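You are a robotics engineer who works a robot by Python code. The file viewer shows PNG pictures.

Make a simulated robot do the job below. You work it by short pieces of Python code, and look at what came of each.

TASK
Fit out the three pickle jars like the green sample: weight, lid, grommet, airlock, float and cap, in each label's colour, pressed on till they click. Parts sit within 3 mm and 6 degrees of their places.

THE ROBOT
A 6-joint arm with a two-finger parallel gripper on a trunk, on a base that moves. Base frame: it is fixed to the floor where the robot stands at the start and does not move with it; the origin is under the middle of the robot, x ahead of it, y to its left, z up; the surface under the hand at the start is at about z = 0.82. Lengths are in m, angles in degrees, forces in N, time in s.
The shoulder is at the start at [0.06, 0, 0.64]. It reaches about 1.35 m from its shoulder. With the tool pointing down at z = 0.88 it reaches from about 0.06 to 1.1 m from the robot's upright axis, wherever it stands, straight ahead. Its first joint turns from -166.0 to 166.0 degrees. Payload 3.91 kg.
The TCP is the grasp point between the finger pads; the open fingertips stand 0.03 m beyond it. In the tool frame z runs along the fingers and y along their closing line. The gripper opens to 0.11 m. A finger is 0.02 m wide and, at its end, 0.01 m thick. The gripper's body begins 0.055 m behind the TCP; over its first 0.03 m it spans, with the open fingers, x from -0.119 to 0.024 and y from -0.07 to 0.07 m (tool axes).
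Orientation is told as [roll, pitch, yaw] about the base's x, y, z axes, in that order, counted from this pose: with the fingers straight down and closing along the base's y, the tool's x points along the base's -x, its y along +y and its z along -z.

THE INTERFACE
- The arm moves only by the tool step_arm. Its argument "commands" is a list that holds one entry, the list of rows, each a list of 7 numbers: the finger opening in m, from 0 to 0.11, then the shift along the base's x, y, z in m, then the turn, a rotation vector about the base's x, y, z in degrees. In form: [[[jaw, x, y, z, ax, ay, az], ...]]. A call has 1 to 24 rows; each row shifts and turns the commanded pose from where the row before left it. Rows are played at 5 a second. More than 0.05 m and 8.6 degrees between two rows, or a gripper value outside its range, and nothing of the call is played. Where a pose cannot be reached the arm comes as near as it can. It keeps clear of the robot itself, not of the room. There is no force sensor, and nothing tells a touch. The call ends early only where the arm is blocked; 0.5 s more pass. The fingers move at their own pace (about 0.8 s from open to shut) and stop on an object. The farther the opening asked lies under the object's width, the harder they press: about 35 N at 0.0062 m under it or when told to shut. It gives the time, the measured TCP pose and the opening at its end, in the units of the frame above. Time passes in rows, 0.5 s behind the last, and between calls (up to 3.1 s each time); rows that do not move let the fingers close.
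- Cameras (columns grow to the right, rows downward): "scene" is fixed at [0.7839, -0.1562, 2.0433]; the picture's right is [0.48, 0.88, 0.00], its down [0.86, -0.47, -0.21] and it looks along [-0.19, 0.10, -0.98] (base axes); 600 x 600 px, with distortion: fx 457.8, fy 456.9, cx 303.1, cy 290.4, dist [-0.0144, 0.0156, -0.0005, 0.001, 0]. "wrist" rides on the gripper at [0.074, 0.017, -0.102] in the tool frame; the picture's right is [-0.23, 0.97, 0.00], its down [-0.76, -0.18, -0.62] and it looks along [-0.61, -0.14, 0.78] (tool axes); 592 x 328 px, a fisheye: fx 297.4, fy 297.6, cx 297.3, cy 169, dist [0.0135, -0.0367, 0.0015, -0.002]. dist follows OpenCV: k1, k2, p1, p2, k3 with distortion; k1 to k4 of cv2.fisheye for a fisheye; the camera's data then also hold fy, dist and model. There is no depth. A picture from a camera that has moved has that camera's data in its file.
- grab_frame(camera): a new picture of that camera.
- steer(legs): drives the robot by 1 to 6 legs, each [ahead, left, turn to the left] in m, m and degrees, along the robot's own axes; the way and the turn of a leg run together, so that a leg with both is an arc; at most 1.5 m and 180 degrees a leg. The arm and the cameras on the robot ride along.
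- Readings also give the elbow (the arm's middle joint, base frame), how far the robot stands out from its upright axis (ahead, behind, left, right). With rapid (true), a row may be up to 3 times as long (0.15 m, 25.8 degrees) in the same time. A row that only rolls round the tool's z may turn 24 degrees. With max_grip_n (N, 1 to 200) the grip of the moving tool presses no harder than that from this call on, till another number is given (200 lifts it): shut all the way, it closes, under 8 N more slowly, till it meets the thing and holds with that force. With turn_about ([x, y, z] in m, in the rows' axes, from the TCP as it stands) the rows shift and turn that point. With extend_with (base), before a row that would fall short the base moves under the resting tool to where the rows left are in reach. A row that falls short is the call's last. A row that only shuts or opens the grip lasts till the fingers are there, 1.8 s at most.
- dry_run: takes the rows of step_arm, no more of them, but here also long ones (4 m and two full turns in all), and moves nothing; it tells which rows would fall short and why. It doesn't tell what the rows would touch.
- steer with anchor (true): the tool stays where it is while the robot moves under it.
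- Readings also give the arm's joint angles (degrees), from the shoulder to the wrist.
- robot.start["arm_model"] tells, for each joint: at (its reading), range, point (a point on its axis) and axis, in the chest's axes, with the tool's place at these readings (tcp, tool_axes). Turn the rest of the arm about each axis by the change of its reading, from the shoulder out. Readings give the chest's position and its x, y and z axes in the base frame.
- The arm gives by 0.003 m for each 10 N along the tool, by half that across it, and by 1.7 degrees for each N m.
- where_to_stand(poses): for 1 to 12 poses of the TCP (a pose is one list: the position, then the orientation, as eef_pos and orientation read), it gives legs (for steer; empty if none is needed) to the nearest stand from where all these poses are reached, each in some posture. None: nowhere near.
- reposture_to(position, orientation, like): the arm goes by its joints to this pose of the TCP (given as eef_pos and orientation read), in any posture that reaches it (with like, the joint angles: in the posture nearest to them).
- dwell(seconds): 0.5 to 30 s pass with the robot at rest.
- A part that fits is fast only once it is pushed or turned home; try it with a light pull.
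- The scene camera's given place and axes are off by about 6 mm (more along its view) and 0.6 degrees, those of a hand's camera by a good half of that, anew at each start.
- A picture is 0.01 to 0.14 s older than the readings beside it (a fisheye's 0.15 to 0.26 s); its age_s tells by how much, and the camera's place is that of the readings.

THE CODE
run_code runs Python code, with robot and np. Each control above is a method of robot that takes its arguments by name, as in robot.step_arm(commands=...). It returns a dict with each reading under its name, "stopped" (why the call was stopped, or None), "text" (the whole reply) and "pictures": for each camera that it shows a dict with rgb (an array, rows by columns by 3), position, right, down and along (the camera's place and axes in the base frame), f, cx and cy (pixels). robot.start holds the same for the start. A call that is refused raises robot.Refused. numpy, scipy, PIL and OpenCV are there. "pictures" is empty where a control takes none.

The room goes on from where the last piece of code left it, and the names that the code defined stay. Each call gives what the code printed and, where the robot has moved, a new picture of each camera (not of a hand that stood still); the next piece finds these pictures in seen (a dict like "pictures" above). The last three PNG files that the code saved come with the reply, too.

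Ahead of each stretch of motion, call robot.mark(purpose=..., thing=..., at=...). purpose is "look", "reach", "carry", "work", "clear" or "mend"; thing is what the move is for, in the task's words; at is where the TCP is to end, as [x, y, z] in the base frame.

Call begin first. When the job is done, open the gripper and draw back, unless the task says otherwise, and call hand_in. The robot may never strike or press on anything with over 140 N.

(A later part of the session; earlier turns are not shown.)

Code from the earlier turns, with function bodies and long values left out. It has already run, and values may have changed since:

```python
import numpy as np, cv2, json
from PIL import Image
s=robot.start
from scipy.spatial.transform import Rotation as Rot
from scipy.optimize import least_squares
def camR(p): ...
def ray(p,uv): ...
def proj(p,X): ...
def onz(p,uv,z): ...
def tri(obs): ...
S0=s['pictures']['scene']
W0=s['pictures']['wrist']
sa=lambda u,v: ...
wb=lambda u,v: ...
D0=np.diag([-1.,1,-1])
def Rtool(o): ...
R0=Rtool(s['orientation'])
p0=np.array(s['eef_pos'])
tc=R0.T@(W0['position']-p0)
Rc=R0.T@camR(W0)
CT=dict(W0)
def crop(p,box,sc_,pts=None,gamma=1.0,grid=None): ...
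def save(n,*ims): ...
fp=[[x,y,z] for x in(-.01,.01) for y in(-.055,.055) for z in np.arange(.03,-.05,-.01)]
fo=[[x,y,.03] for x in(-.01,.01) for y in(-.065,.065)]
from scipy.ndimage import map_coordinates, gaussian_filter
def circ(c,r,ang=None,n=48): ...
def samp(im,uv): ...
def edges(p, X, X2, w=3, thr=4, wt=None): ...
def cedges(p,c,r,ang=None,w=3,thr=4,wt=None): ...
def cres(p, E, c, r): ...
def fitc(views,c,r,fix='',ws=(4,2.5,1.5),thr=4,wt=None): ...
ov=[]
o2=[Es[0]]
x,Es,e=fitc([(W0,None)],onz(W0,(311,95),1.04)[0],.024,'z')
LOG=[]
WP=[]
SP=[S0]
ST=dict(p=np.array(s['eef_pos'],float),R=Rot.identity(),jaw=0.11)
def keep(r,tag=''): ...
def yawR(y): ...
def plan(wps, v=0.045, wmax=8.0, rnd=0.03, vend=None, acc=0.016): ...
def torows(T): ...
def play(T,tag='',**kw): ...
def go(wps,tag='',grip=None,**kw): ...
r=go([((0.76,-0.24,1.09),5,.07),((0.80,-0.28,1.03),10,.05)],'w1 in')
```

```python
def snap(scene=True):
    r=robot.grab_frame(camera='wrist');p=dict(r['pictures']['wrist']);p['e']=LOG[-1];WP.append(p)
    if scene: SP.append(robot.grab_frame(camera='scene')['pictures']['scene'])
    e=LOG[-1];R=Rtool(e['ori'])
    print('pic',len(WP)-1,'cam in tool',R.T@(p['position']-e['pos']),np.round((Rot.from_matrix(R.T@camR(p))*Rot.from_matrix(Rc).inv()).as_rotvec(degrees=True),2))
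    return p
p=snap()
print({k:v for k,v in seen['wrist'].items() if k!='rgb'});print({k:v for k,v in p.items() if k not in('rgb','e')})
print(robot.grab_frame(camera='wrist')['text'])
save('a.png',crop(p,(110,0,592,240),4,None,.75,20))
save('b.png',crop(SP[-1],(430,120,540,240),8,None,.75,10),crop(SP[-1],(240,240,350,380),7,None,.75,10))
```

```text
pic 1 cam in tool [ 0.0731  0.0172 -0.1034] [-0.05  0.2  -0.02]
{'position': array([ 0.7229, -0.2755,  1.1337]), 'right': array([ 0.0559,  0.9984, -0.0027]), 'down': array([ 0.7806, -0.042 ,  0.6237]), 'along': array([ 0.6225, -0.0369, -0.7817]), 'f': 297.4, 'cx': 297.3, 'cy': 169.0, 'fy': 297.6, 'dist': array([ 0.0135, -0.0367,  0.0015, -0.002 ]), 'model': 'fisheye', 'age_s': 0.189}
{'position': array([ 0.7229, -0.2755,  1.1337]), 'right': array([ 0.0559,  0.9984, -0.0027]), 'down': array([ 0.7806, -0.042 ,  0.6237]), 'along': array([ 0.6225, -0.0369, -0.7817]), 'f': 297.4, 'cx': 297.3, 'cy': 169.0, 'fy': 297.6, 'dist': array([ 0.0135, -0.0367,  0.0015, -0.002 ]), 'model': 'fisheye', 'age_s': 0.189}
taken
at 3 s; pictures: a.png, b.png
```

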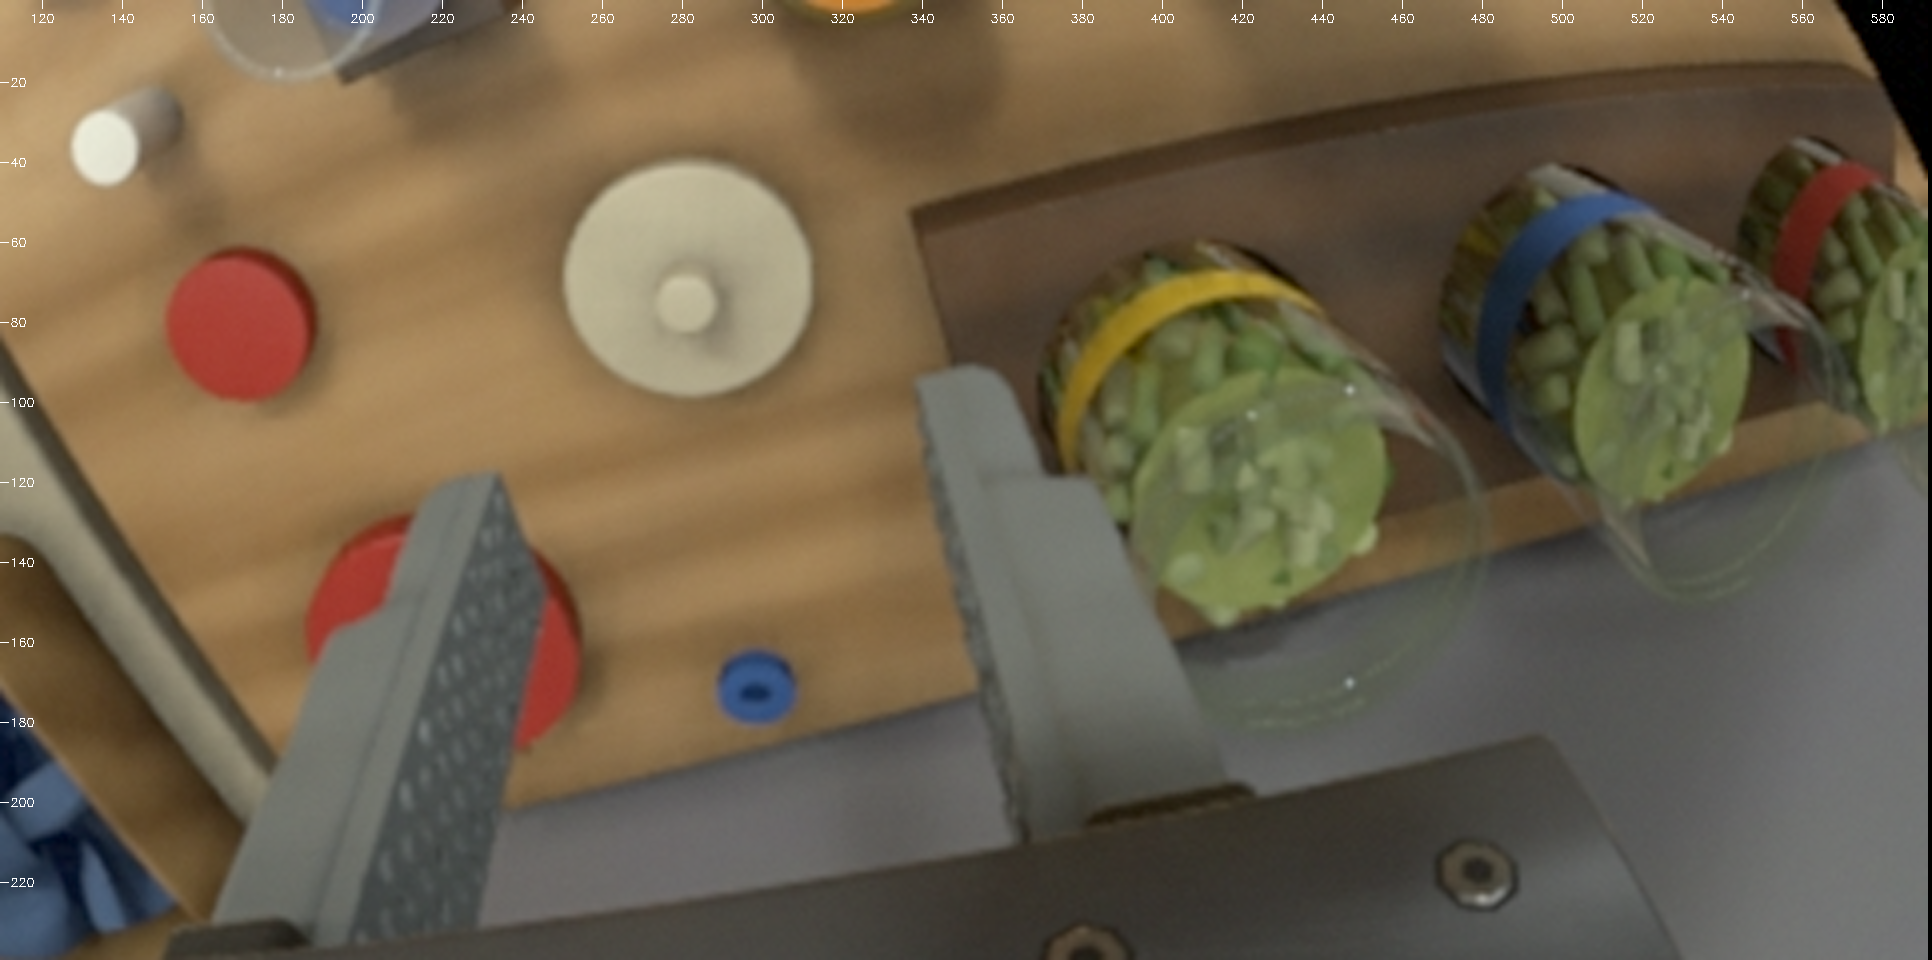

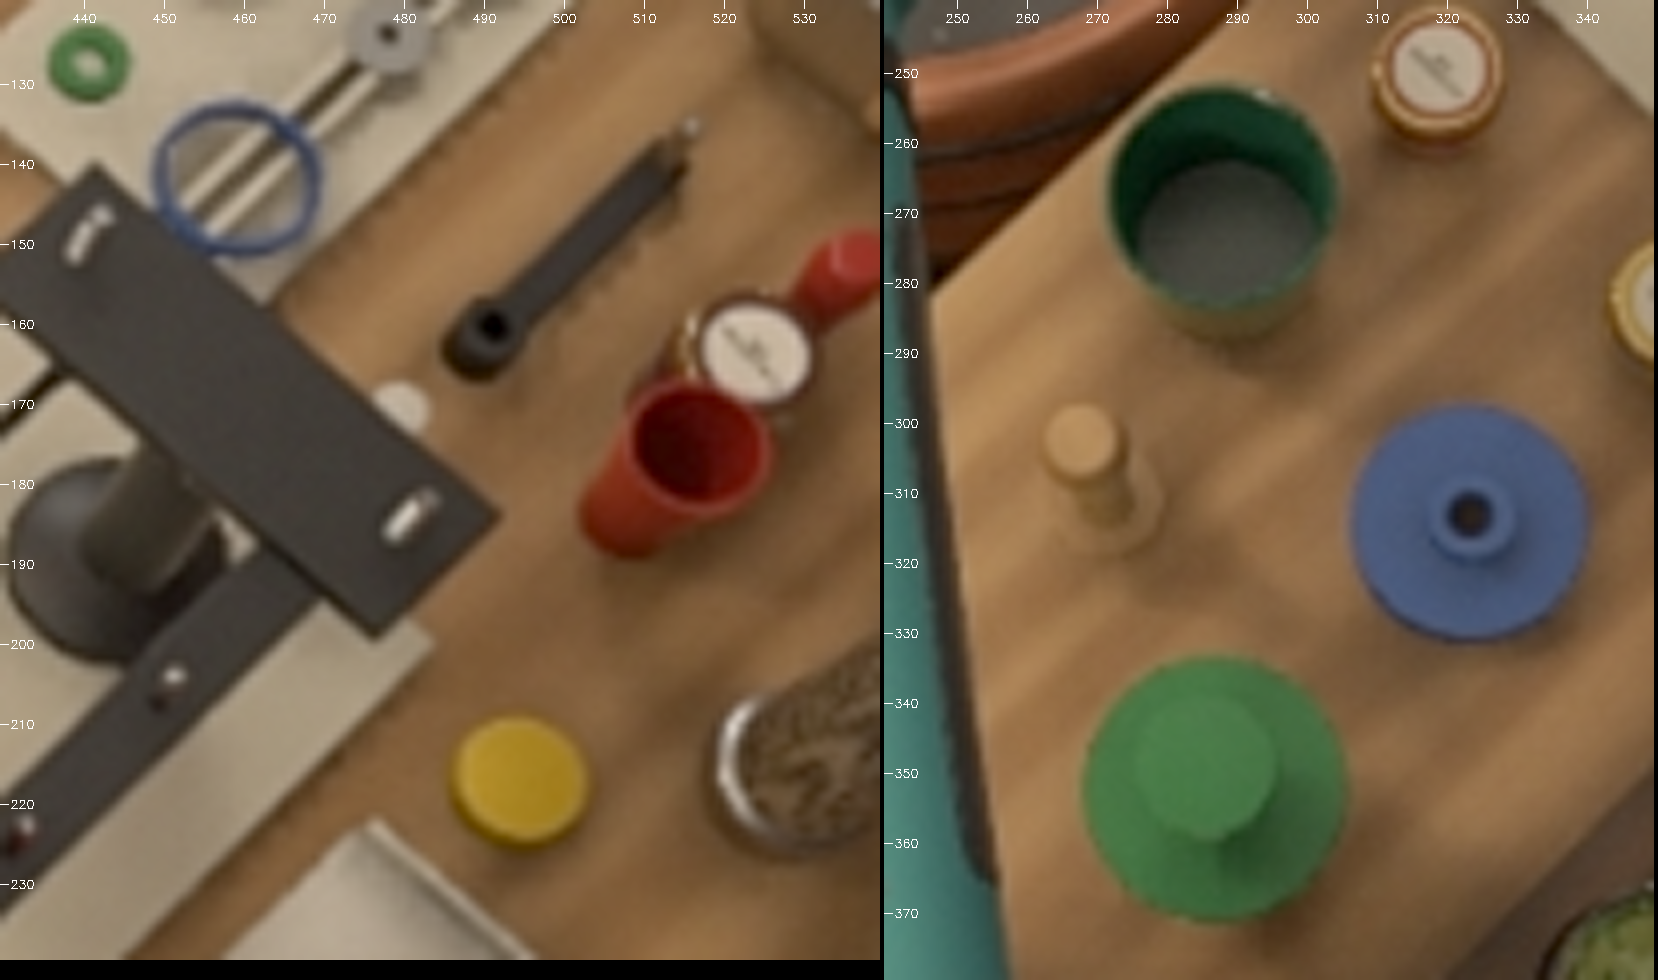

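```python
r=go([((0.832,-0.297,0.96),12,.04),((0.835,-0.298,0.905),12,.036)],'w1 hover');p=snap()
save('a.png',crop(p,(110,0,592,240),4,None,.75,20))
```

```text
[1] w1 hover t=4.3 rows=5 pos=[ 0.8331 -0.2993  0.9058] dev_mm=[-1.9 -1.3  0.8] ori=[ 0.2  0.3 11.9] w=0.0357 j=[21.2, 23.5, 0.0, 76.6, -0.1, 80.0, -33.0] 
pic 2 cam in tool [ 0.0734  0.0173 -0.1022] [ 0.1   0.24 -0.01]
at 4 s; pictures: scene, wrist, a.png
```

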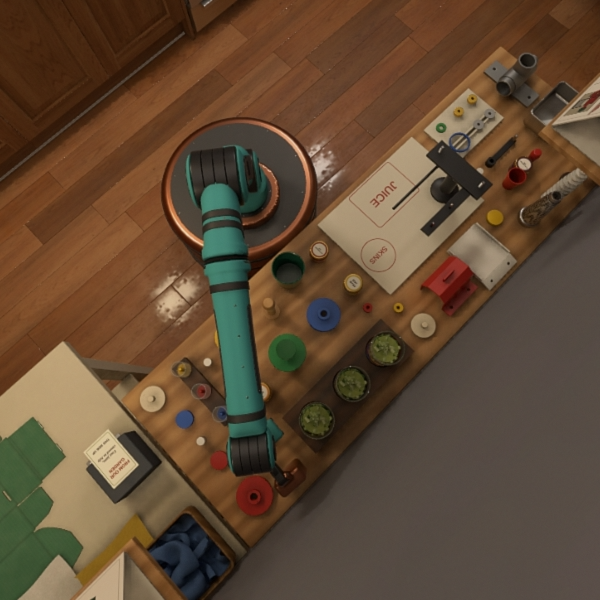

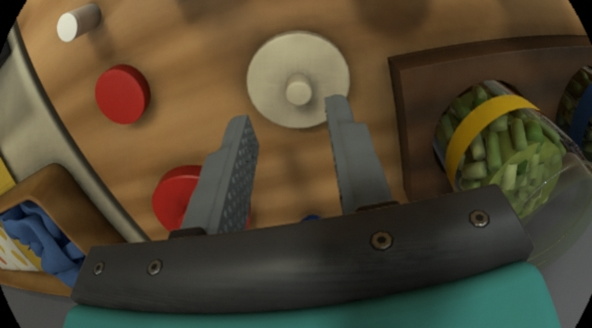

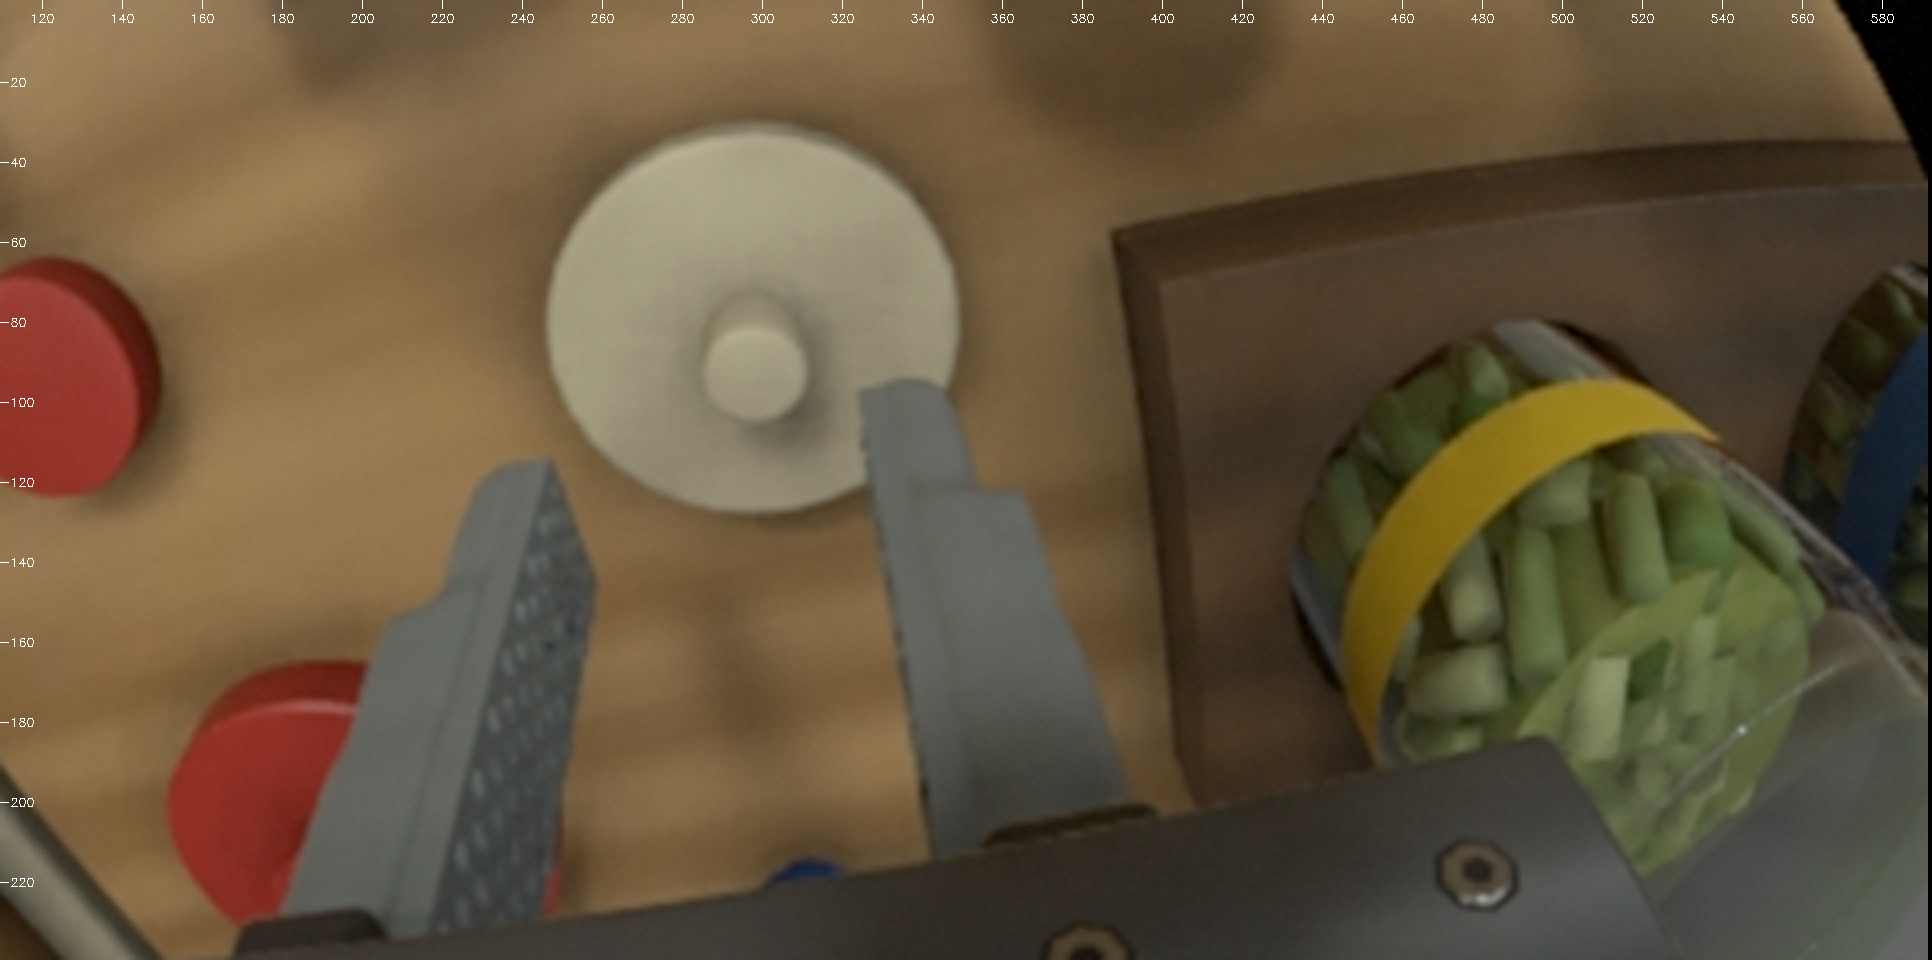

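```python
tcN=np.array([.074,.017,-.102])
Rcs=Rot.from_matrix([Rtool(p['e']['ori']).T@camR(p) for p in WP]);RcN=Rcs.mean().as_matrix();print(RcN.T)
def mkcam(base,pos,R):
    c=dict(base);c.update(position=np.array(pos),right=R[:,0],down=R[:,1],along=R[:,2]);return c
def mount(m): return tcN+m[:3],Rot.from_rotvec(m[3:6],degrees=True).as_matrix()@RcN
C=[(.11,-1,1,(181.3,130.3)),(.11,-1,-1,(196,159)),(.11,1,1,(399,83)),(.11,1,-1,(402,118)),(.05,-1,1,(234,117.5)),(.05,-1,-1,(246.3,147)),(.05,1,1,(338.3,94)),(.036,-1,1,(247,114)),(.036,-1,-1,(258.7,144)),(.036,1,1,(324.5,97))]
def f(m):
    c=mkcam(W0,*mount(m))
    return np.r_[np.concatenate([proj(c,[sx*m[7],sy*(w/2+m[6]),.03])[0]-uv for w,sy,sx,uv in C])/.5,m[:3]/.004,m[3:6]/.4,m[6]/.003,(m[7]-.01)/.002]
o=least_squares(f,np.r_[np.zeros(7),.01],x_scale=[.001]*3+[.1]*3+[.001]*2);print(o.x,np.round(o.fun*.5,1))
mf=o.x
ims=[]
for i,w in((0,.11),(1,.05),(2,.036)):
    c=mkcam(W0,*mount(mf));fp=[[x*mf[7],y*(w/2+mf[6]),z] for x in(-1,1) for y in(-1,1) for z in np.arange(.03,-.045,-.005)]
    ims.append(crop(WP[i],(110,70,490,250),4,[proj(c,fp)],.7,20))
save('a.png',np.vstack([ims[0],ims[2]]))
```

```text
[[-0.2269  0.9739  0.0002]
 [-0.7611 -0.1772 -0.6239]
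 [-0.6076 -0.1417  0.7815]]
[-0.0041  0.0026  0.004  -0.2998 -0.0787  0.1034  0.001   0.0095] [ 0.5  0.1  0.1 -0.5  0.6  0.4 -0.4 -0.7 -0.2 -0.6 -0.3  0.5  0.2  0.1  0.1 -0.3 -0.1  0.9 -0.5 -0.  -0.5  0.3  0.5 -0.4 -0.1  0.1  0.2 -0.1]
at 4 s; pictures: a.png
```

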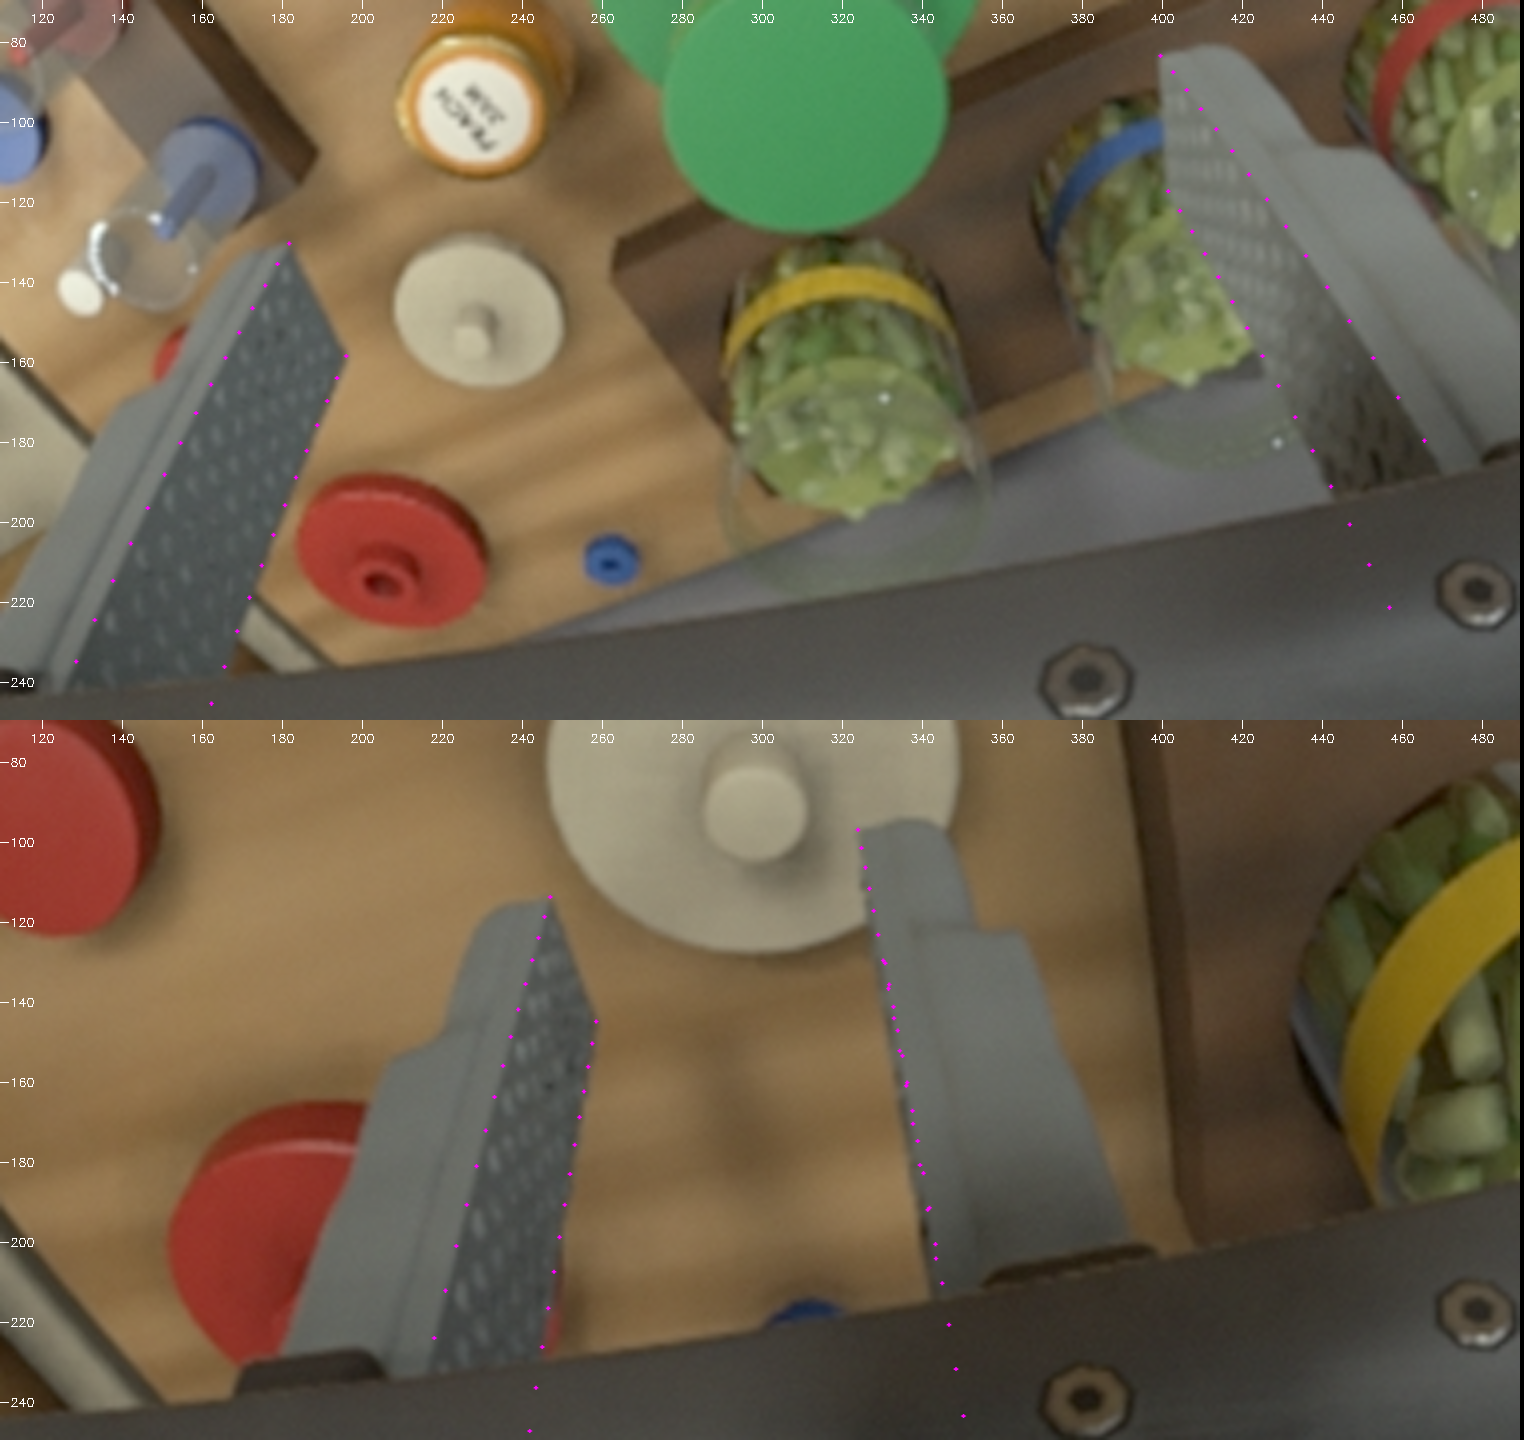

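```python
from scipy.sparse import lil_matrix
CAL=dict(m=mf[:6].copy(),g=mf[6:8].copy(),sc=np.zeros(6))
def prior_pose(p):
    e=p['e'];R1=Rtool(e['ori']);R2=camR(p)@RcN.T;R2=Rot.from_matrix(R2).as_matrix();p2=p['position']-R2@tcN
    return (e['pos']+p2)/2,Rot.from_matrix([R1,R2]).mean().as_matrix()
def toolpose(p,d=None):
    if 'pp' not in p:p['pp']=prior_pose(p)
    d=p.get('d',np.zeros(6)) if d is None else d
    return p['pp'][0]+d[:3],Rot.from_rotvec(d[3:],degrees=True).as_matrix()@p['pp'][1]
def wcam(p,d=None,m=None):
    t,R=toolpose(p,d);a,B=mount(CAL['m'] if m is None else m);return mkcam(p,t+R@a,R@B)
def tcam(p): return mkcam(p,*mount(CAL['m']))
def scam(p,d=None):
    d=CAL['sc'] if d is None else d
    return mkcam(p,p['position']+d[:3],Rot.from_rotvec(d[3:],degrees=True).as_matrix()@camR(p))
def gmask(p):
    M=np.ones(p['rgb'].shape[:2],np.uint8)
    if p['model']!='fisheye':return M
    cv2.fillPoly(M,[np.array([(55,330),(70,285),(88,240),(160,233),(260,225),(360,209),(498,180),(530,200),(565,330)])],0)
    c=tcam(p);w=p['e']['w']/2
    for sg in(-1,1):
        for z0,z1,t in((.031,.008,.013),(.012,-.05,.021)):
            q=proj(c,[[x,sg*y,z] for x in(-.0105,.0105) for y in(w,w+t) for z in(z0,z1)])
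            cv2.fillConvexPoly(M,cv2.convexHull(np.round(q).astype(np.int32)),0)
    yy,xx=np.mgrid[:328,:592];M[np.hypot(xx-297,yy-169)>292]=0
    return cv2.erode(M,np.ones((5,5),np.uint8))
def arcs(c,x,kind,step=6.):
    a0=np.degrees(np.arctan2(x[1]-c['position'][1],x[0]-c['position'][0]))
    if kind=='all':return np.arange(0,360,step)
    if kind=='far':return a0+np.arange(-100,101,step)
    if kind=='near':return a0+180+np.arange(-66,67,step)
    if kind=='near2':return a0+180+np.arange(-54,55,step/2)
    return a0+np.array(kind,float)
def getE(c,p,x,kind,w,wt=None,thr=3):
    if 'mask' not in p:p['mask']=gmask(p)
    E=cedges(c,x[:3],x[3],arcs(c,x,kind),w,thr,wt)
    return E[p['mask'][np.round(E[:,1]).astype(int).clip(0,p['mask'].shape[0]-1),np.round(E[:,0]).astype(int).clip(0,p['mask'].shape[1]-1)]>0]
# variables by name; a landmark is 4 variable names (x,y,z,r)
V={};LM={};OBS=[];PRI={}
def lm(name,xy,z,r,wt=None):
    LM[name]=dict(v=[xy+'.x',xy+'.y',z,r],wt=wt)
def setxy(n,x,y):V[n+'.x']=x;V[n+'.y']=y
def lmx(n,V_=None):return np.array([(V_ or V)[k] for k in LM[n]['v']])
def getpic(i):return SP[int(i[1:])] if isinstance(i,str) else WP[i]
def getcam(i):return scam(getpic(i)) if isinstance(i,str) else wcam(WP[i])
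SIGP=np.r_[[.0008]*3,[.15]*3]
def BA(ws=(3,2,1.5),obs=None,freecal=True,fixed=(),verbose=True):
    obs=OBS if obs is None else obs
    for w in ws:
        data=[(i,n,getE(getcam(i),getpic(i),lmx(n),k,min(w,2) if isinstance(i,str) else w,LM[n]['wt'])) for i,n,k in obs]
        data=[d for d in data if len(d[2])>3]
        names=sorted({v for i,n,E in data for v in LM[n]['v'] if v not in fixed});pics=sorted({i for i,n,E in data if not isinstance(i,str)})
        nv=len(names);ix={k:j for j,k in enumerate(names)};ip={i:nv+14+6*j for j,i in enumerate(pics)}
        x0=np.r_[[V[k] for k in names],CAL['m'],CAL['g'],CAL['sc'],np.concatenate([WP[i].get('d',np.zeros(6)) for i in pics])]
        xs=np.r_[[.001]*nv,[.001]*3,[.2]*3,[.001]*2,[.001]*3,[.2]*3,([.001]*3+[.2]*3)*len(pics)]
        blocks=[]
        def vals(x,n):return np.array([x[ix[k]] if k in ix else V[k] for k in LM[n]['v']])
        for i,n,E in data:
            idx=[ix[k] for k in LM[n]['v'] if k in ix]+(list(range(nv+8,nv+14)) if isinstance(i,str) else list(range(nv,nv+6))+list(range(ip[i],ip[i]+6)))
            def fn(x,i=i,n=n,E=E):
                c=scam(getpic(i),x[nv+8:nv+14]) if isinstance(i,str) else wcam(WP[i],x[ip[i]:ip[i]+6],x[nv:nv+6]);q=vals(x,n);return cres(c,E,q[:3],q[3])
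            blocks.append((idx,fn,.25*np.sqrt(max(len(E)/8,1))))
        def ffing(x):
            c=mkcam(W0,*mount(x[nv:nv+6]));return np.concatenate([proj(c,[sx*x[nv+7],sy*(w_/2+x[nv+6]),.03])[0]-uv for w_,sy,sx,uv in C])
        blocks.append((list(range(nv,nv+8)),ffing,.7))
        mu=np.r_[[PRI[k][0] if k in PRI else V[k] for k in names],np.zeros(7),.01,np.zeros(6+6*len(pics))]
        sg=np.r_[[PRI[k][1] if k in PRI else .02 for k in names],[.004]*3,[.4]*3,.002,.001,[.007]*3,[.6]*3,np.tile(SIGP,len(pics))]
        if not freecal: mu[nv:nv+14]=x0[nv:nv+14];sg[nv:nv+14]=xs[nv:nv+14]*1e-3
        x=x0.copy()
        for it in range(4):
            H=np.diag((xs/sg)**2);g=(x-mu)/sg*xs/sg;res=[]
            for idx,fn,sig in blocks:
                r0=fn(x);J=np.zeros((len(r0),len(idx)));res.append(r0)
                for a,j in enumerate(idx):
                    y=x.copy();y[j]+=xs[j]*.01;J[:,a]=(fn(y)-r0)/.01
                W=1/(1+(r0/((.5 if fn is not ffing else 2)*(3 if it==0 else 1)))**2)/sig**2
                H[np.ix_(idx,idx)]+=J.T@(J*W[:,None]);g[idx]+=J.T@(W*r0)
            x=x-np.linalg.solve(H,g)*xs
        for k in names:V[k]=x[ix[k]]
        CAL.update(m=x[nv:nv+6],g=x[nv+6:nv+8],sc=x[nv+8:nv+14])
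        for i in pics:WP[i]['d']=x[ip[i]:ip[i]+6]
    sd=np.sqrt(np.diag(np.linalg.inv(H)))*xs
    if verbose:
        print('  '.join(f'{k}={V[k]:.4f}({sd[ix[k]]*1e3:.1f})' for k in names));print('m',CAL['m'],sd[nv:nv+6],'sc',CAL['sc'])
        for i in pics:print(i,WP[i]['d'],end='; ')
        print('\nbad:',[(i,n,round(float(np.median(np.abs(r_))),2)) for (i,n,E),r_ in zip(data,res) if np.median(np.abs(r_))>.3])
    return data
def show(i,data,box=(0,0,592,260),sc_=3,names=None,gamma=.75):
    c=getcam(i);ns=[n for j,n,E in data if j==i] if names is None else names
    return crop(getpic(i),box,sc_,[np.vstack([proj(c,circ(lmx(n)[:3],lmx(n)[3],n=36)) for n in ns]+[np.zeros((0,2))]),np.vstack([E for j,n,E in data if j==i]+[np.zeros((0,2))])],gamma,20)
V.update(zT=.82,zw=.826,rw=.0327,zk=.843,rk=.0075,zc=.83,rc=.022,zf=.85,rf=.01,zg=.829,rg=.0125,zl=.834,rl=.045,zb0=.868,zb1=.88,rb=.042,zj=.955,rj=.042,zsc=1.04,zsl=.947)
for n,xy in dict(w1=(.8355,-.2972),w2=(.6172,-.5115),w3=(.7907,.2053),cB=(.7029,-.4612),cR=(.8355,-.4277),cY=(.6269,.5441),gB=(.974,-.2856),gR=(.6779,.0984),gY=(.7171,.1721),f1=(.6039,-.3411),f2=(.7717,-.4428),lB=(.6367,-.0149),lR=(.9507,-.3867),lY=(.5725,-.2569),jY=(.8564,-.1618),jB=(.8274,-.0526),jR=(.7953,.0612),smp=(.678,-.148)).items():setxy(n,*xy)
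for n in('w1','w2','w3'):lm(n,n,'zw','rw');lm(n+'k',n,'zk','rk');lm(n+'b',n,'zT','rw')
for n in'YBR':
    lm('c'+n,'c'+n,'zc','rc');lm('c'+n+'b','c'+n,'zT','rc');lm('g'+n,'g'+n,'zg','rg');lm('l'+n,'l'+n,'zl','rl');lm('l'+n+'b','l'+n,'zT','rl');lm('b0'+n,'j'+n,'zb0','rb');lm('b1'+n,'j'+n,'zb1','rb')
for n in('f1','f2'):lm(n,n,'zf','rf')
lm('sc','smp','zsc','rc');lm('sl','smp','zsl','rl')
for i in range(3):
    c=getcam(i);print(i)
print(tri([(getcam(0),(228.3,155.3)),(getcam(1),(281,75.3)),(getcam(2),(298.3,93))]))
print('f2',tri([(getcam(0),(129.7,142.6)),(getcam(1),(135.5,36.5)),(getcam(2),(67,27))]))
print('traytop',tri([(getcam(0),(262,138)),(getcam(1),(339,59)),(getcam(2),(399,70.5))]))
print('traybot',tri([(getcam(0),(264,129.5)),(getcam(1),(336.5,52)),(getcam(2),(387.5,57.5))]))
OBS=[(0,'w1','far'),(1,'w1','far'),(2,'w1','far'),(0,'w1k','far'),(1,'w1k','all'),(2,'w1k','all'),(1,'cR','far'),(2,'cR','all'),(2,'cRb','near'),(1,'cRb','near'),(0,'f2','all'),(1,'f2','all'),(2,'f2','all'),(0,'f1','all'),(0,'gB','far'),(1,'gB','far'),(0,'lR','far'),(1,'lR','far'),(0,'lRb','near'),(2,'lRb','near'),(0,'w2','far'),(0,'w3','far'),(0,'gY','far'),(0,'cB','far')]
OBS+=[('s0',n,'far') for n in('w1','w2','w3','cR','cB','lR','gB','gY','lB')]+[('s0','f1','all'),('s0','f2','all'),('s0','lRb','near'),('s0','cRb','near'),('s0','w1b','near'),('s0','w2b','near'),('s0','w3b','near'),('s0','cBb','near')]
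data=BA(ws=(5,3,2,1.5))
save('a.png',np.vstack([show(i,data,(0,0,592,230)) for i in range(3)]))
```

```text
0
1
2
(array([ 0.8338, -0.2942,  0.8408]), [array([-0.6, -0.7]), array([0.4, 0.5]), array([0.5, 1.2])])
f2 (array([ 0.7679, -0.4394,  0.8471]), [array([-0.2, -0.3]), array([0.7, 0. ]), array([-0.7,  0.7])])
traytop (array([ 0.8177, -0.2352,  0.842 ]), [array([-0.1,  0. ]), array([ 0.4, -0.2]), array([-0.4,  0.4])])
traybot (array([ 0.8178, -0.2349,  0.8173]), [array([-0.3, -0.4]), array([0.2, 0. ]), array([0.3, 1. ])])
cB.x=0.6992(1.0)  cB.y=-0.4570(1.0)  cR.x=0.8312(1.0)  cR.y=-0.4240(0.9)  f1.x=0.6011(0.9)  f1.y=-0.3371(0.8)  f2.x=0.7676(0.9)  f2.y=-0.4397(0.9)  gB.x=0.9706(1.3)  gB.y=-0.2841(0.8)  gY.x=0.7176(1.4)  gY.y=0.1748(1.7)  lB.x=0.6352(1.1)  lB.y=-0.0105(1.2)  lR.x=0.9481(1.3)  lR.y=-0.3854(0.9)  rc=0.0221(0.1)  rf=0.0100(0.1)  rg=0.0123(0.1)  rk=0.0075(0.1)  rl=0.0449(0.2)  rw=0.0328(0.1)  w1.x=0.8324(0.9)  w1.y=-0.2947(0.6)  w2.x=0.6137(1.1)  w2.y=-0.5067(1.3)  w3.x=0.7909(1.5)  w3.y=0.2081(1.8)  zT=0.8292(1.5)  zc=0.8292(1.5)  zf=0.8481(1.4)  zg=0.8305(1.5)  zk=0.8424(1.4)  zl=0.8309(1.6)  zw=0.8274(1.5)
m [-0.0042  0.0028  0.0037 -0.2497  0.029   0.0886] [0.0006 0.0004 0.0009 0.1197 0.1275 0.1504] sc [-0.0003 -0.0037 -0.0017  0.3101  0.0768 -0.3676]
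0 [-0.0005  0.0004 -0.0001 -0.0747 -0.0599 -0.0624]; 1 [ 0.0004 -0.0002 -0.0005  0.0464  0.056  -0.0035]; 2 [ 0.0001 -0.0001  0.0007  0.0064  0.029   0.0839]; 
bad: [(0, 'w1k', 0.38), ('s0', 'lRb', 0.5), ('s0', 'cRb', 0.36)]
at 4 s; pictures: none, as the robot has not moved
```

```python
save('a.png',show(2,data,(40,0,400,240),5))
save('b.png',show(1,data,(110,0,400,200),6))
```

```text
at 4 s; pictures: a.png, b.png
```

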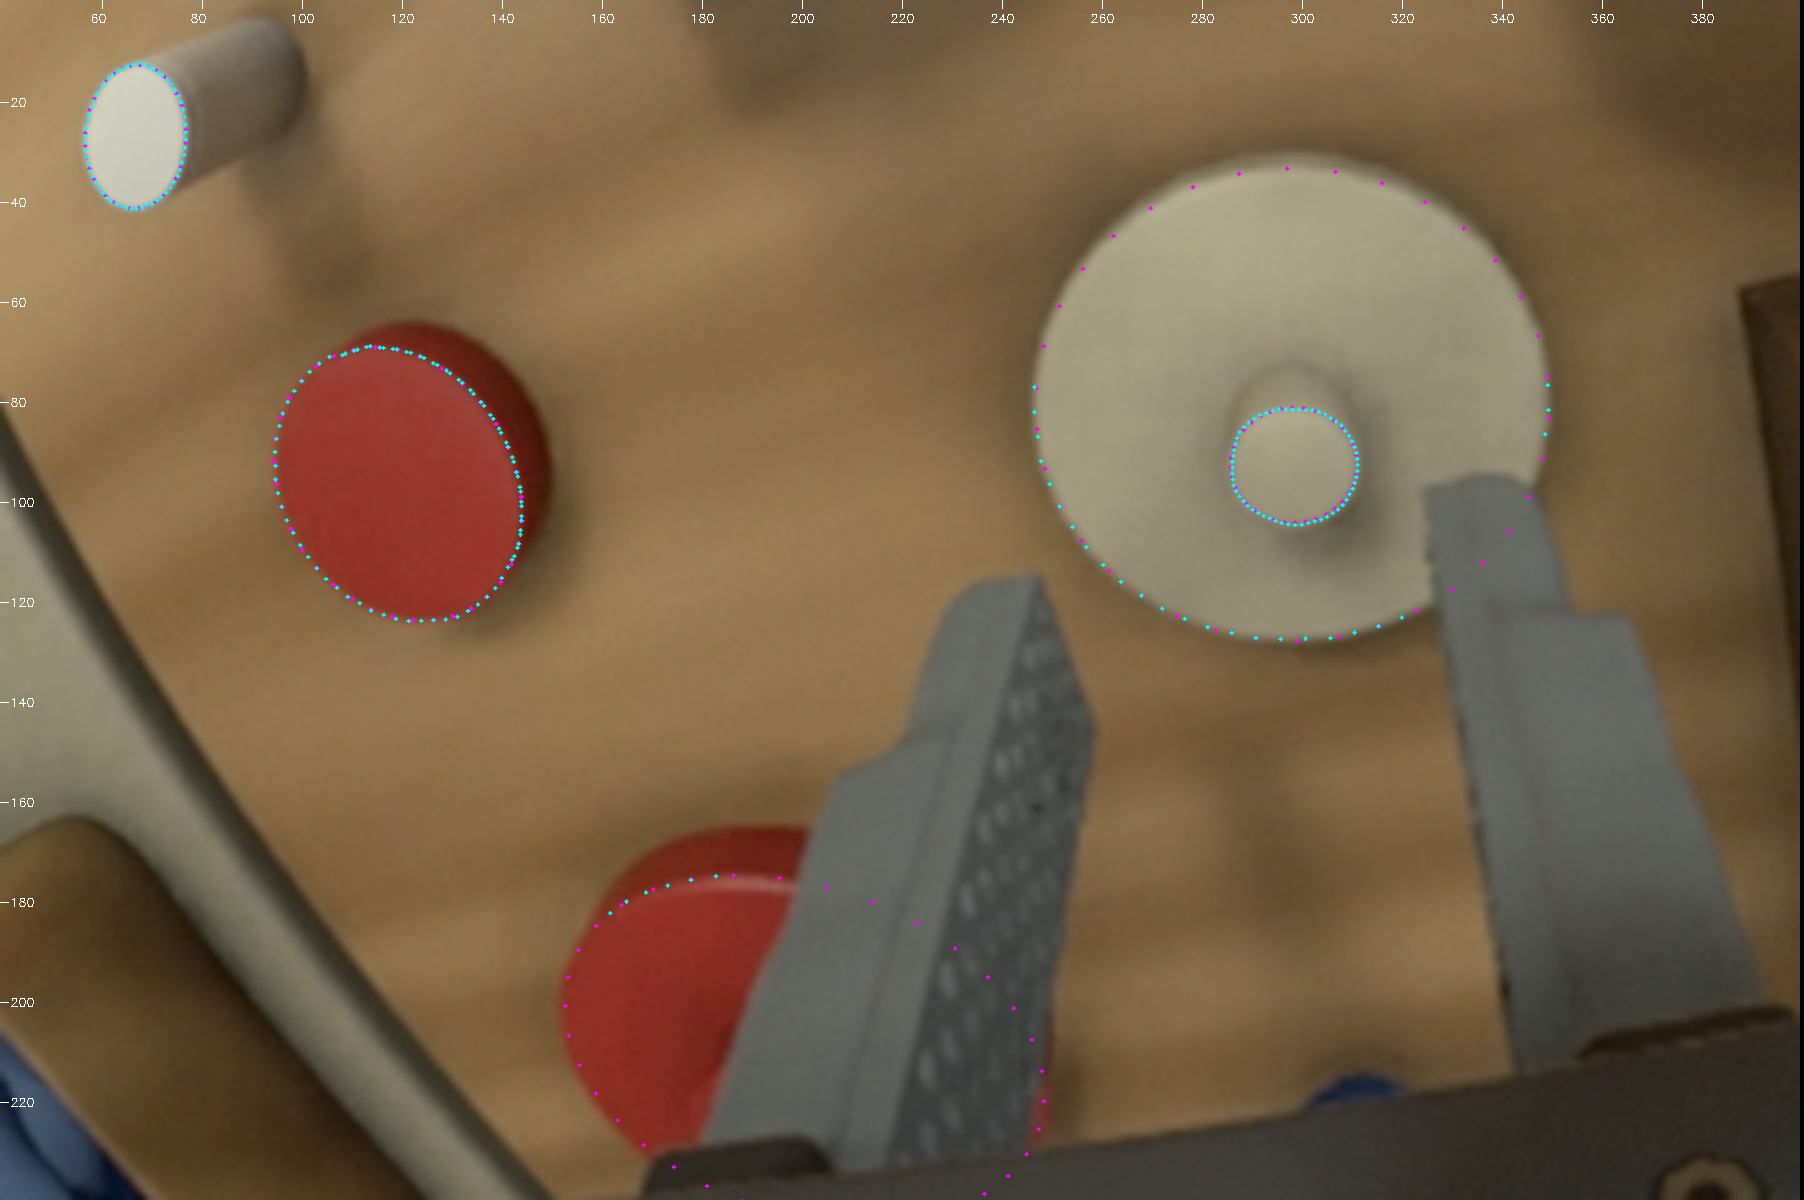

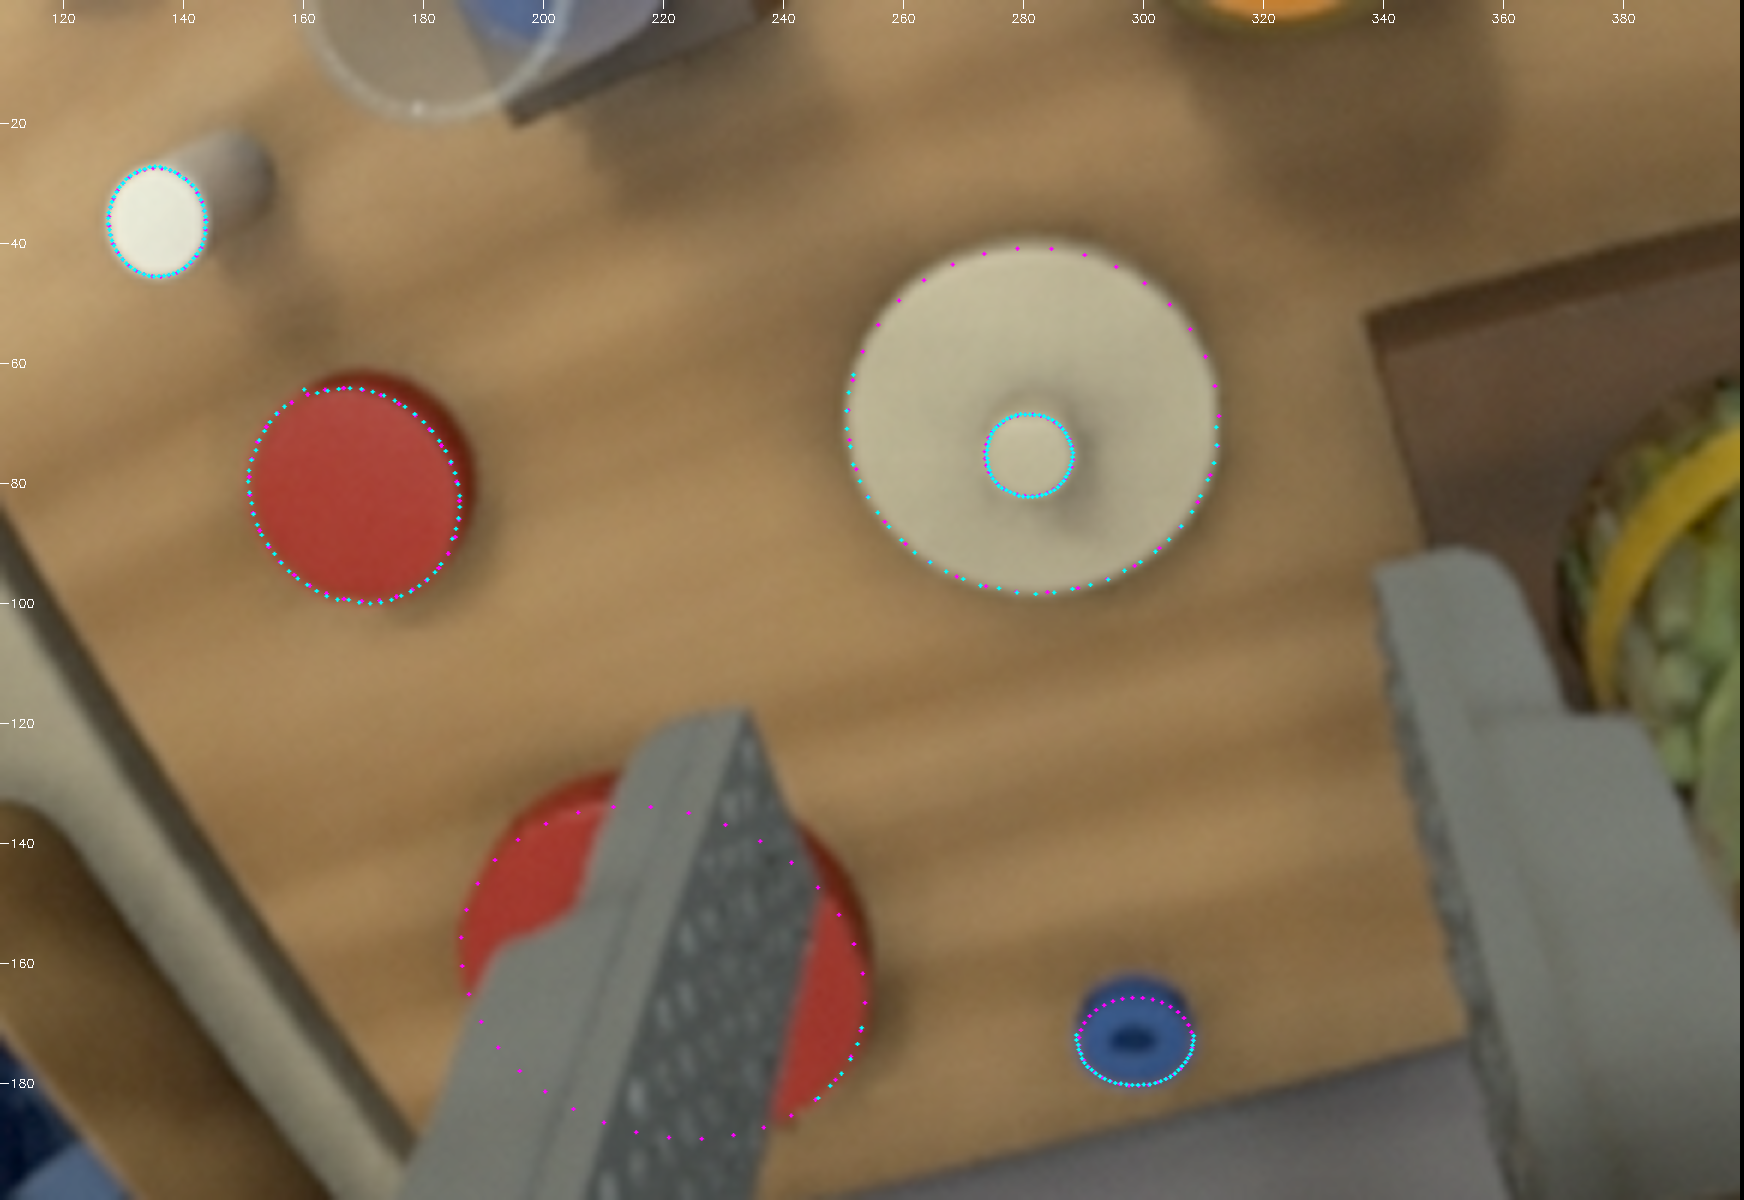

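```python
V['zT']=.8185
OBS=[o for o in OBS if not(isinstance(o[0],str) and o[1].endswith('b'))]
data=BA(ws=(2,1.5))
ims=[]
for i,box in((0,(270,50,540,230)),(1,(360,20,592,200)),(2,(420,50,592,230))):
    c=getcam(i)
    pts=[np.vstack([proj(c,circ([V['j'+n+'.x']-.002,V['j'+n+'.y']+.003,z],.042,n=40)) for n in'YBR']) for z in(.868,.88,.955)]
    ims.append(crop(WP[i],box,5,pts,.6,20))
save('a.png',ims[0]);save('b.png',ims[1],ims[2])
```

```text
cB.x=0.6995(1.0)  cB.y=-0.4571(1.1)  cR.x=0.8320(1.0)  cR.y=-0.4246(0.9)  f1.x=0.6012(0.9)  f1.y=-0.3372(0.9)  f2.x=0.7679(0.9)  f2.y=-0.4401(1.0)  gB.x=0.9708(1.3)  gB.y=-0.2843(0.8)  gY.x=0.7182(1.4)  gY.y=0.1745(1.8)  lB.x=0.6359(1.1)  lB.y=-0.0109(1.2)  lR.x=0.9480(1.3)  lR.y=-0.3854(0.9)  rc=0.0222(0.1)  rf=0.0100(0.1)  rg=0.0123(0.1)  rk=0.0075(0.1)  rl=0.0450(0.2)  rw=0.0328(0.2)  w1.x=0.8328(0.9)  w1.y=-0.2948(0.6)  w2.x=0.6138(1.1)  w2.y=-0.5067(1.3)  w3.x=0.7917(1.5)  w3.y=0.2082(1.9)  zT=0.8175(1.5)  zc=0.8285(1.5)  zf=0.8476(1.4)  zg=0.8310(1.5)  zk=0.8422(1.4)  zl=0.8315(1.6)  zw=0.8274(1.5)
m [-0.0039  0.0029  0.0039 -0.1882 -0.1295  0.1118] [0.0006 0.0004 0.0009 0.1248 0.1331 0.1507] sc [-0.0004 -0.0049 -0.0015  0.3501  0.0534 -0.4176]
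0 [-0.0005  0.0004 -0.0001 -0.0033 -0.0039 -0.0911]; 1 [ 0.0003 -0.0001 -0.0005  0.0123  0.0773  0.0068]; 2 [ 0.0002 -0.0002  0.0007 -0.0252 -0.0875  0.1002]; 
bad: [(0, 'w1k', 0.38)]
at 4 s; pictures: a.png
```

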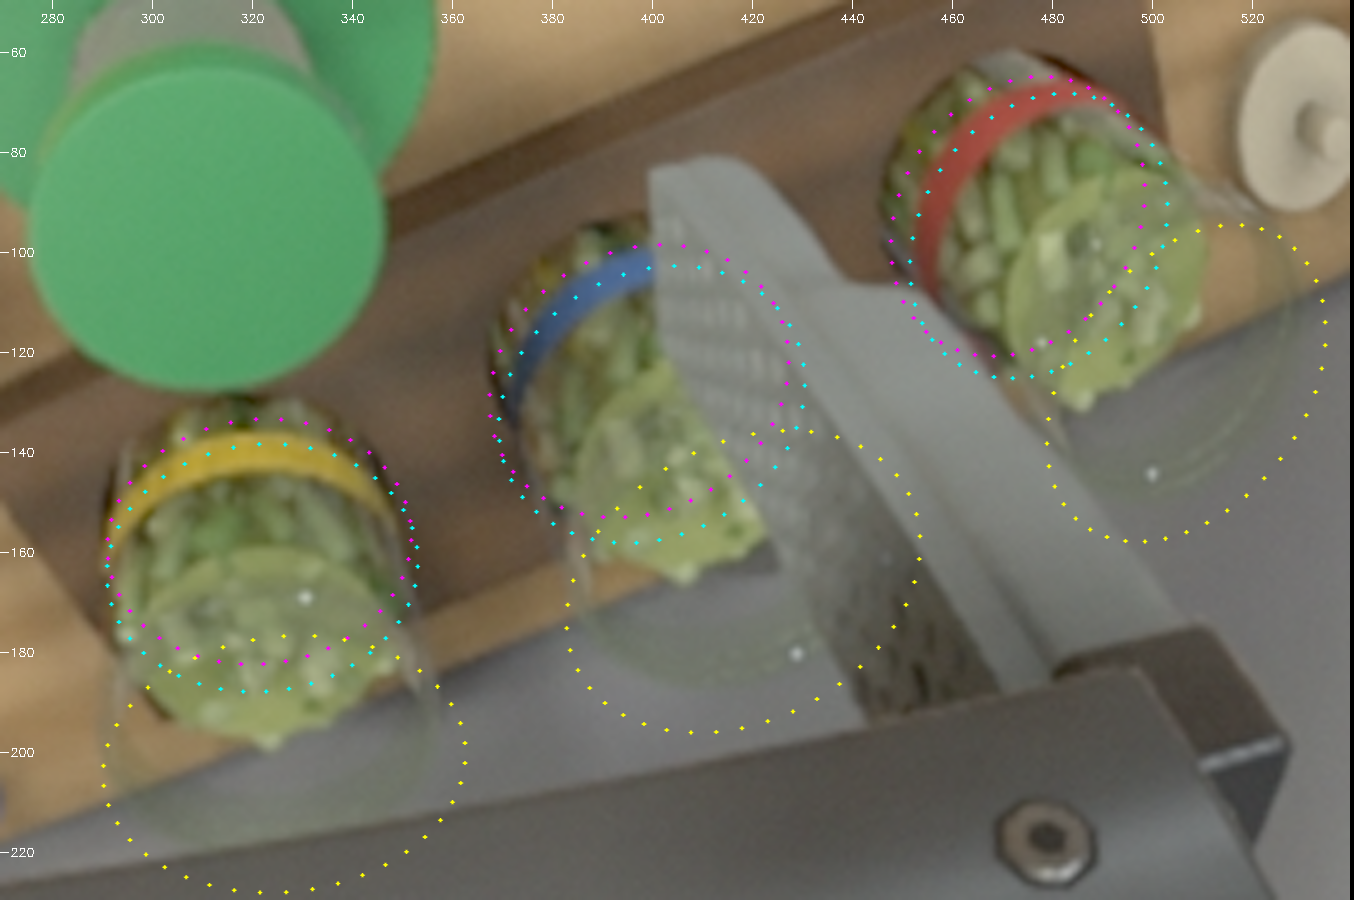

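```python
V.update(zb0=.874,zb1=.89,rb=.0405)
for n in'YBR':V['j'+n+'.x']-=.002;V['j'+n+'.y']+=.002
for n,wt in(('Y',(1,.5,-1.5)),('B',(-1,-.3,1.3)),('R',(1,-1,0))):
    LM['b0'+n]['wt']=wt;LM['b1'+n]['wt']=wt
JO=[(i,b+n,'near2') for b in('b0','b1') for i,n in((0,'Y'),(0,'B'),(0,'R'),(1,'Y'),(1,'B'),(1,'R'),(2,'Y'))]
data=BA(ws=(4,2,1.5),obs=JO+OBS,fixed=('zT',));OBS+=JO
ims=[]
for i,box in((0,(270,50,540,230)),(1,(360,20,592,200)),(2,(420,50,592,230))):
    c=getcam(i)
    pts=[np.vstack([proj(c,circ([V['j'+n+'.x'],V['j'+n+'.y'],z],V['rb'],n=30)) for n in'YBR']) for z in(V['zb0'],V['zb1'],.94)]
    ims.append(crop(WP[i],box,4.5,pts,.6,20))
save('a.png',ims[0]);save('b.png',ims[1],ims[2])
c=getcam('s0');save('c.png',crop(S0,(285,320,420,450),8,[np.vstack([proj(c,circ([V['j'+n+'.x'],V['j'+n+'.y'],.94],V['rb'],n=20)) for n in'YBR'])],.6,10))
```

```text
cB.x=0.6992(0.9)  cB.y=-0.4568(0.9)  cR.x=0.8313(0.8)  cR.y=-0.4242(0.7)  f1.x=0.6012(0.8)  f1.y=-0.3374(0.8)  f2.x=0.7676(0.8)  f2.y=-0.4403(0.8)  gB.x=0.9694(0.9)  gB.y=-0.2833(0.8)  gY.x=0.7179(1.3)  gY.y=0.1734(1.4)  jB.x=0.8217(0.8)  jB.y=-0.0497(0.7)  jR.x=0.7900(1.1)  jR.y=0.0653(1.0)  jY.x=0.8520(0.7)  jY.y=-0.1610(0.6)  lB.x=0.6359(1.1)  lB.y=-0.0115(1.1)  lR.x=0.9468(0.8)  lR.y=-0.3846(0.8)  rb=0.0382(0.2)  rc=0.0222(0.1)  rf=0.0100(0.1)  rg=0.0125(0.1)  rk=0.0074(0.1)  rl=0.0455(0.2)  rw=0.0328(0.1)  w1.x=0.8320(0.7)  w1.y=-0.2945(0.6)  w2.x=0.6136(1.1)  w2.y=-0.5066(1.2)  w3.x=0.7913(1.5)  w3.y=0.2074(1.5)  zb0=0.8708(0.7)  zb1=0.8877(0.6)  zc=0.8284(0.2)  zf=0.8469(0.5)  zg=0.8311(0.6)  zk=0.8424(0.5)  zl=0.8307(0.5)  zw=0.8271(0.5)
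m [-0.0047  0.003   0.0038 -0.158   0.1667  0.1096] [0.0005 0.0004 0.0008 0.1117 0.1271 0.1476] sc [ 0.0044 -0.0044 -0.0036  0.3223  0.3056 -0.4002]
0 [ 0.0001  0.0001 -0.0005  0.0436 -0.1015 -0.1076]; 1 [-0.0008 -0.0005  0.0013  0.3548  0.0346  0.263 ]; 2 [ 0.0006  0.0004 -0.001  -0.4508  0.074  -0.1254]; 
bad: [(0, 'b0B', 0.53), (1, 'b0Y', 0.63), (2, 'b0Y', 0.42), (1, 'b1Y', 0.81), (2, 'b1Y', 0.58), (1, 'w1k', 0.36), (1, 'f2', 0.37), (1, 'lR', 0.39)]
at 4 s; pictures: a.png, b.png, c.png
```

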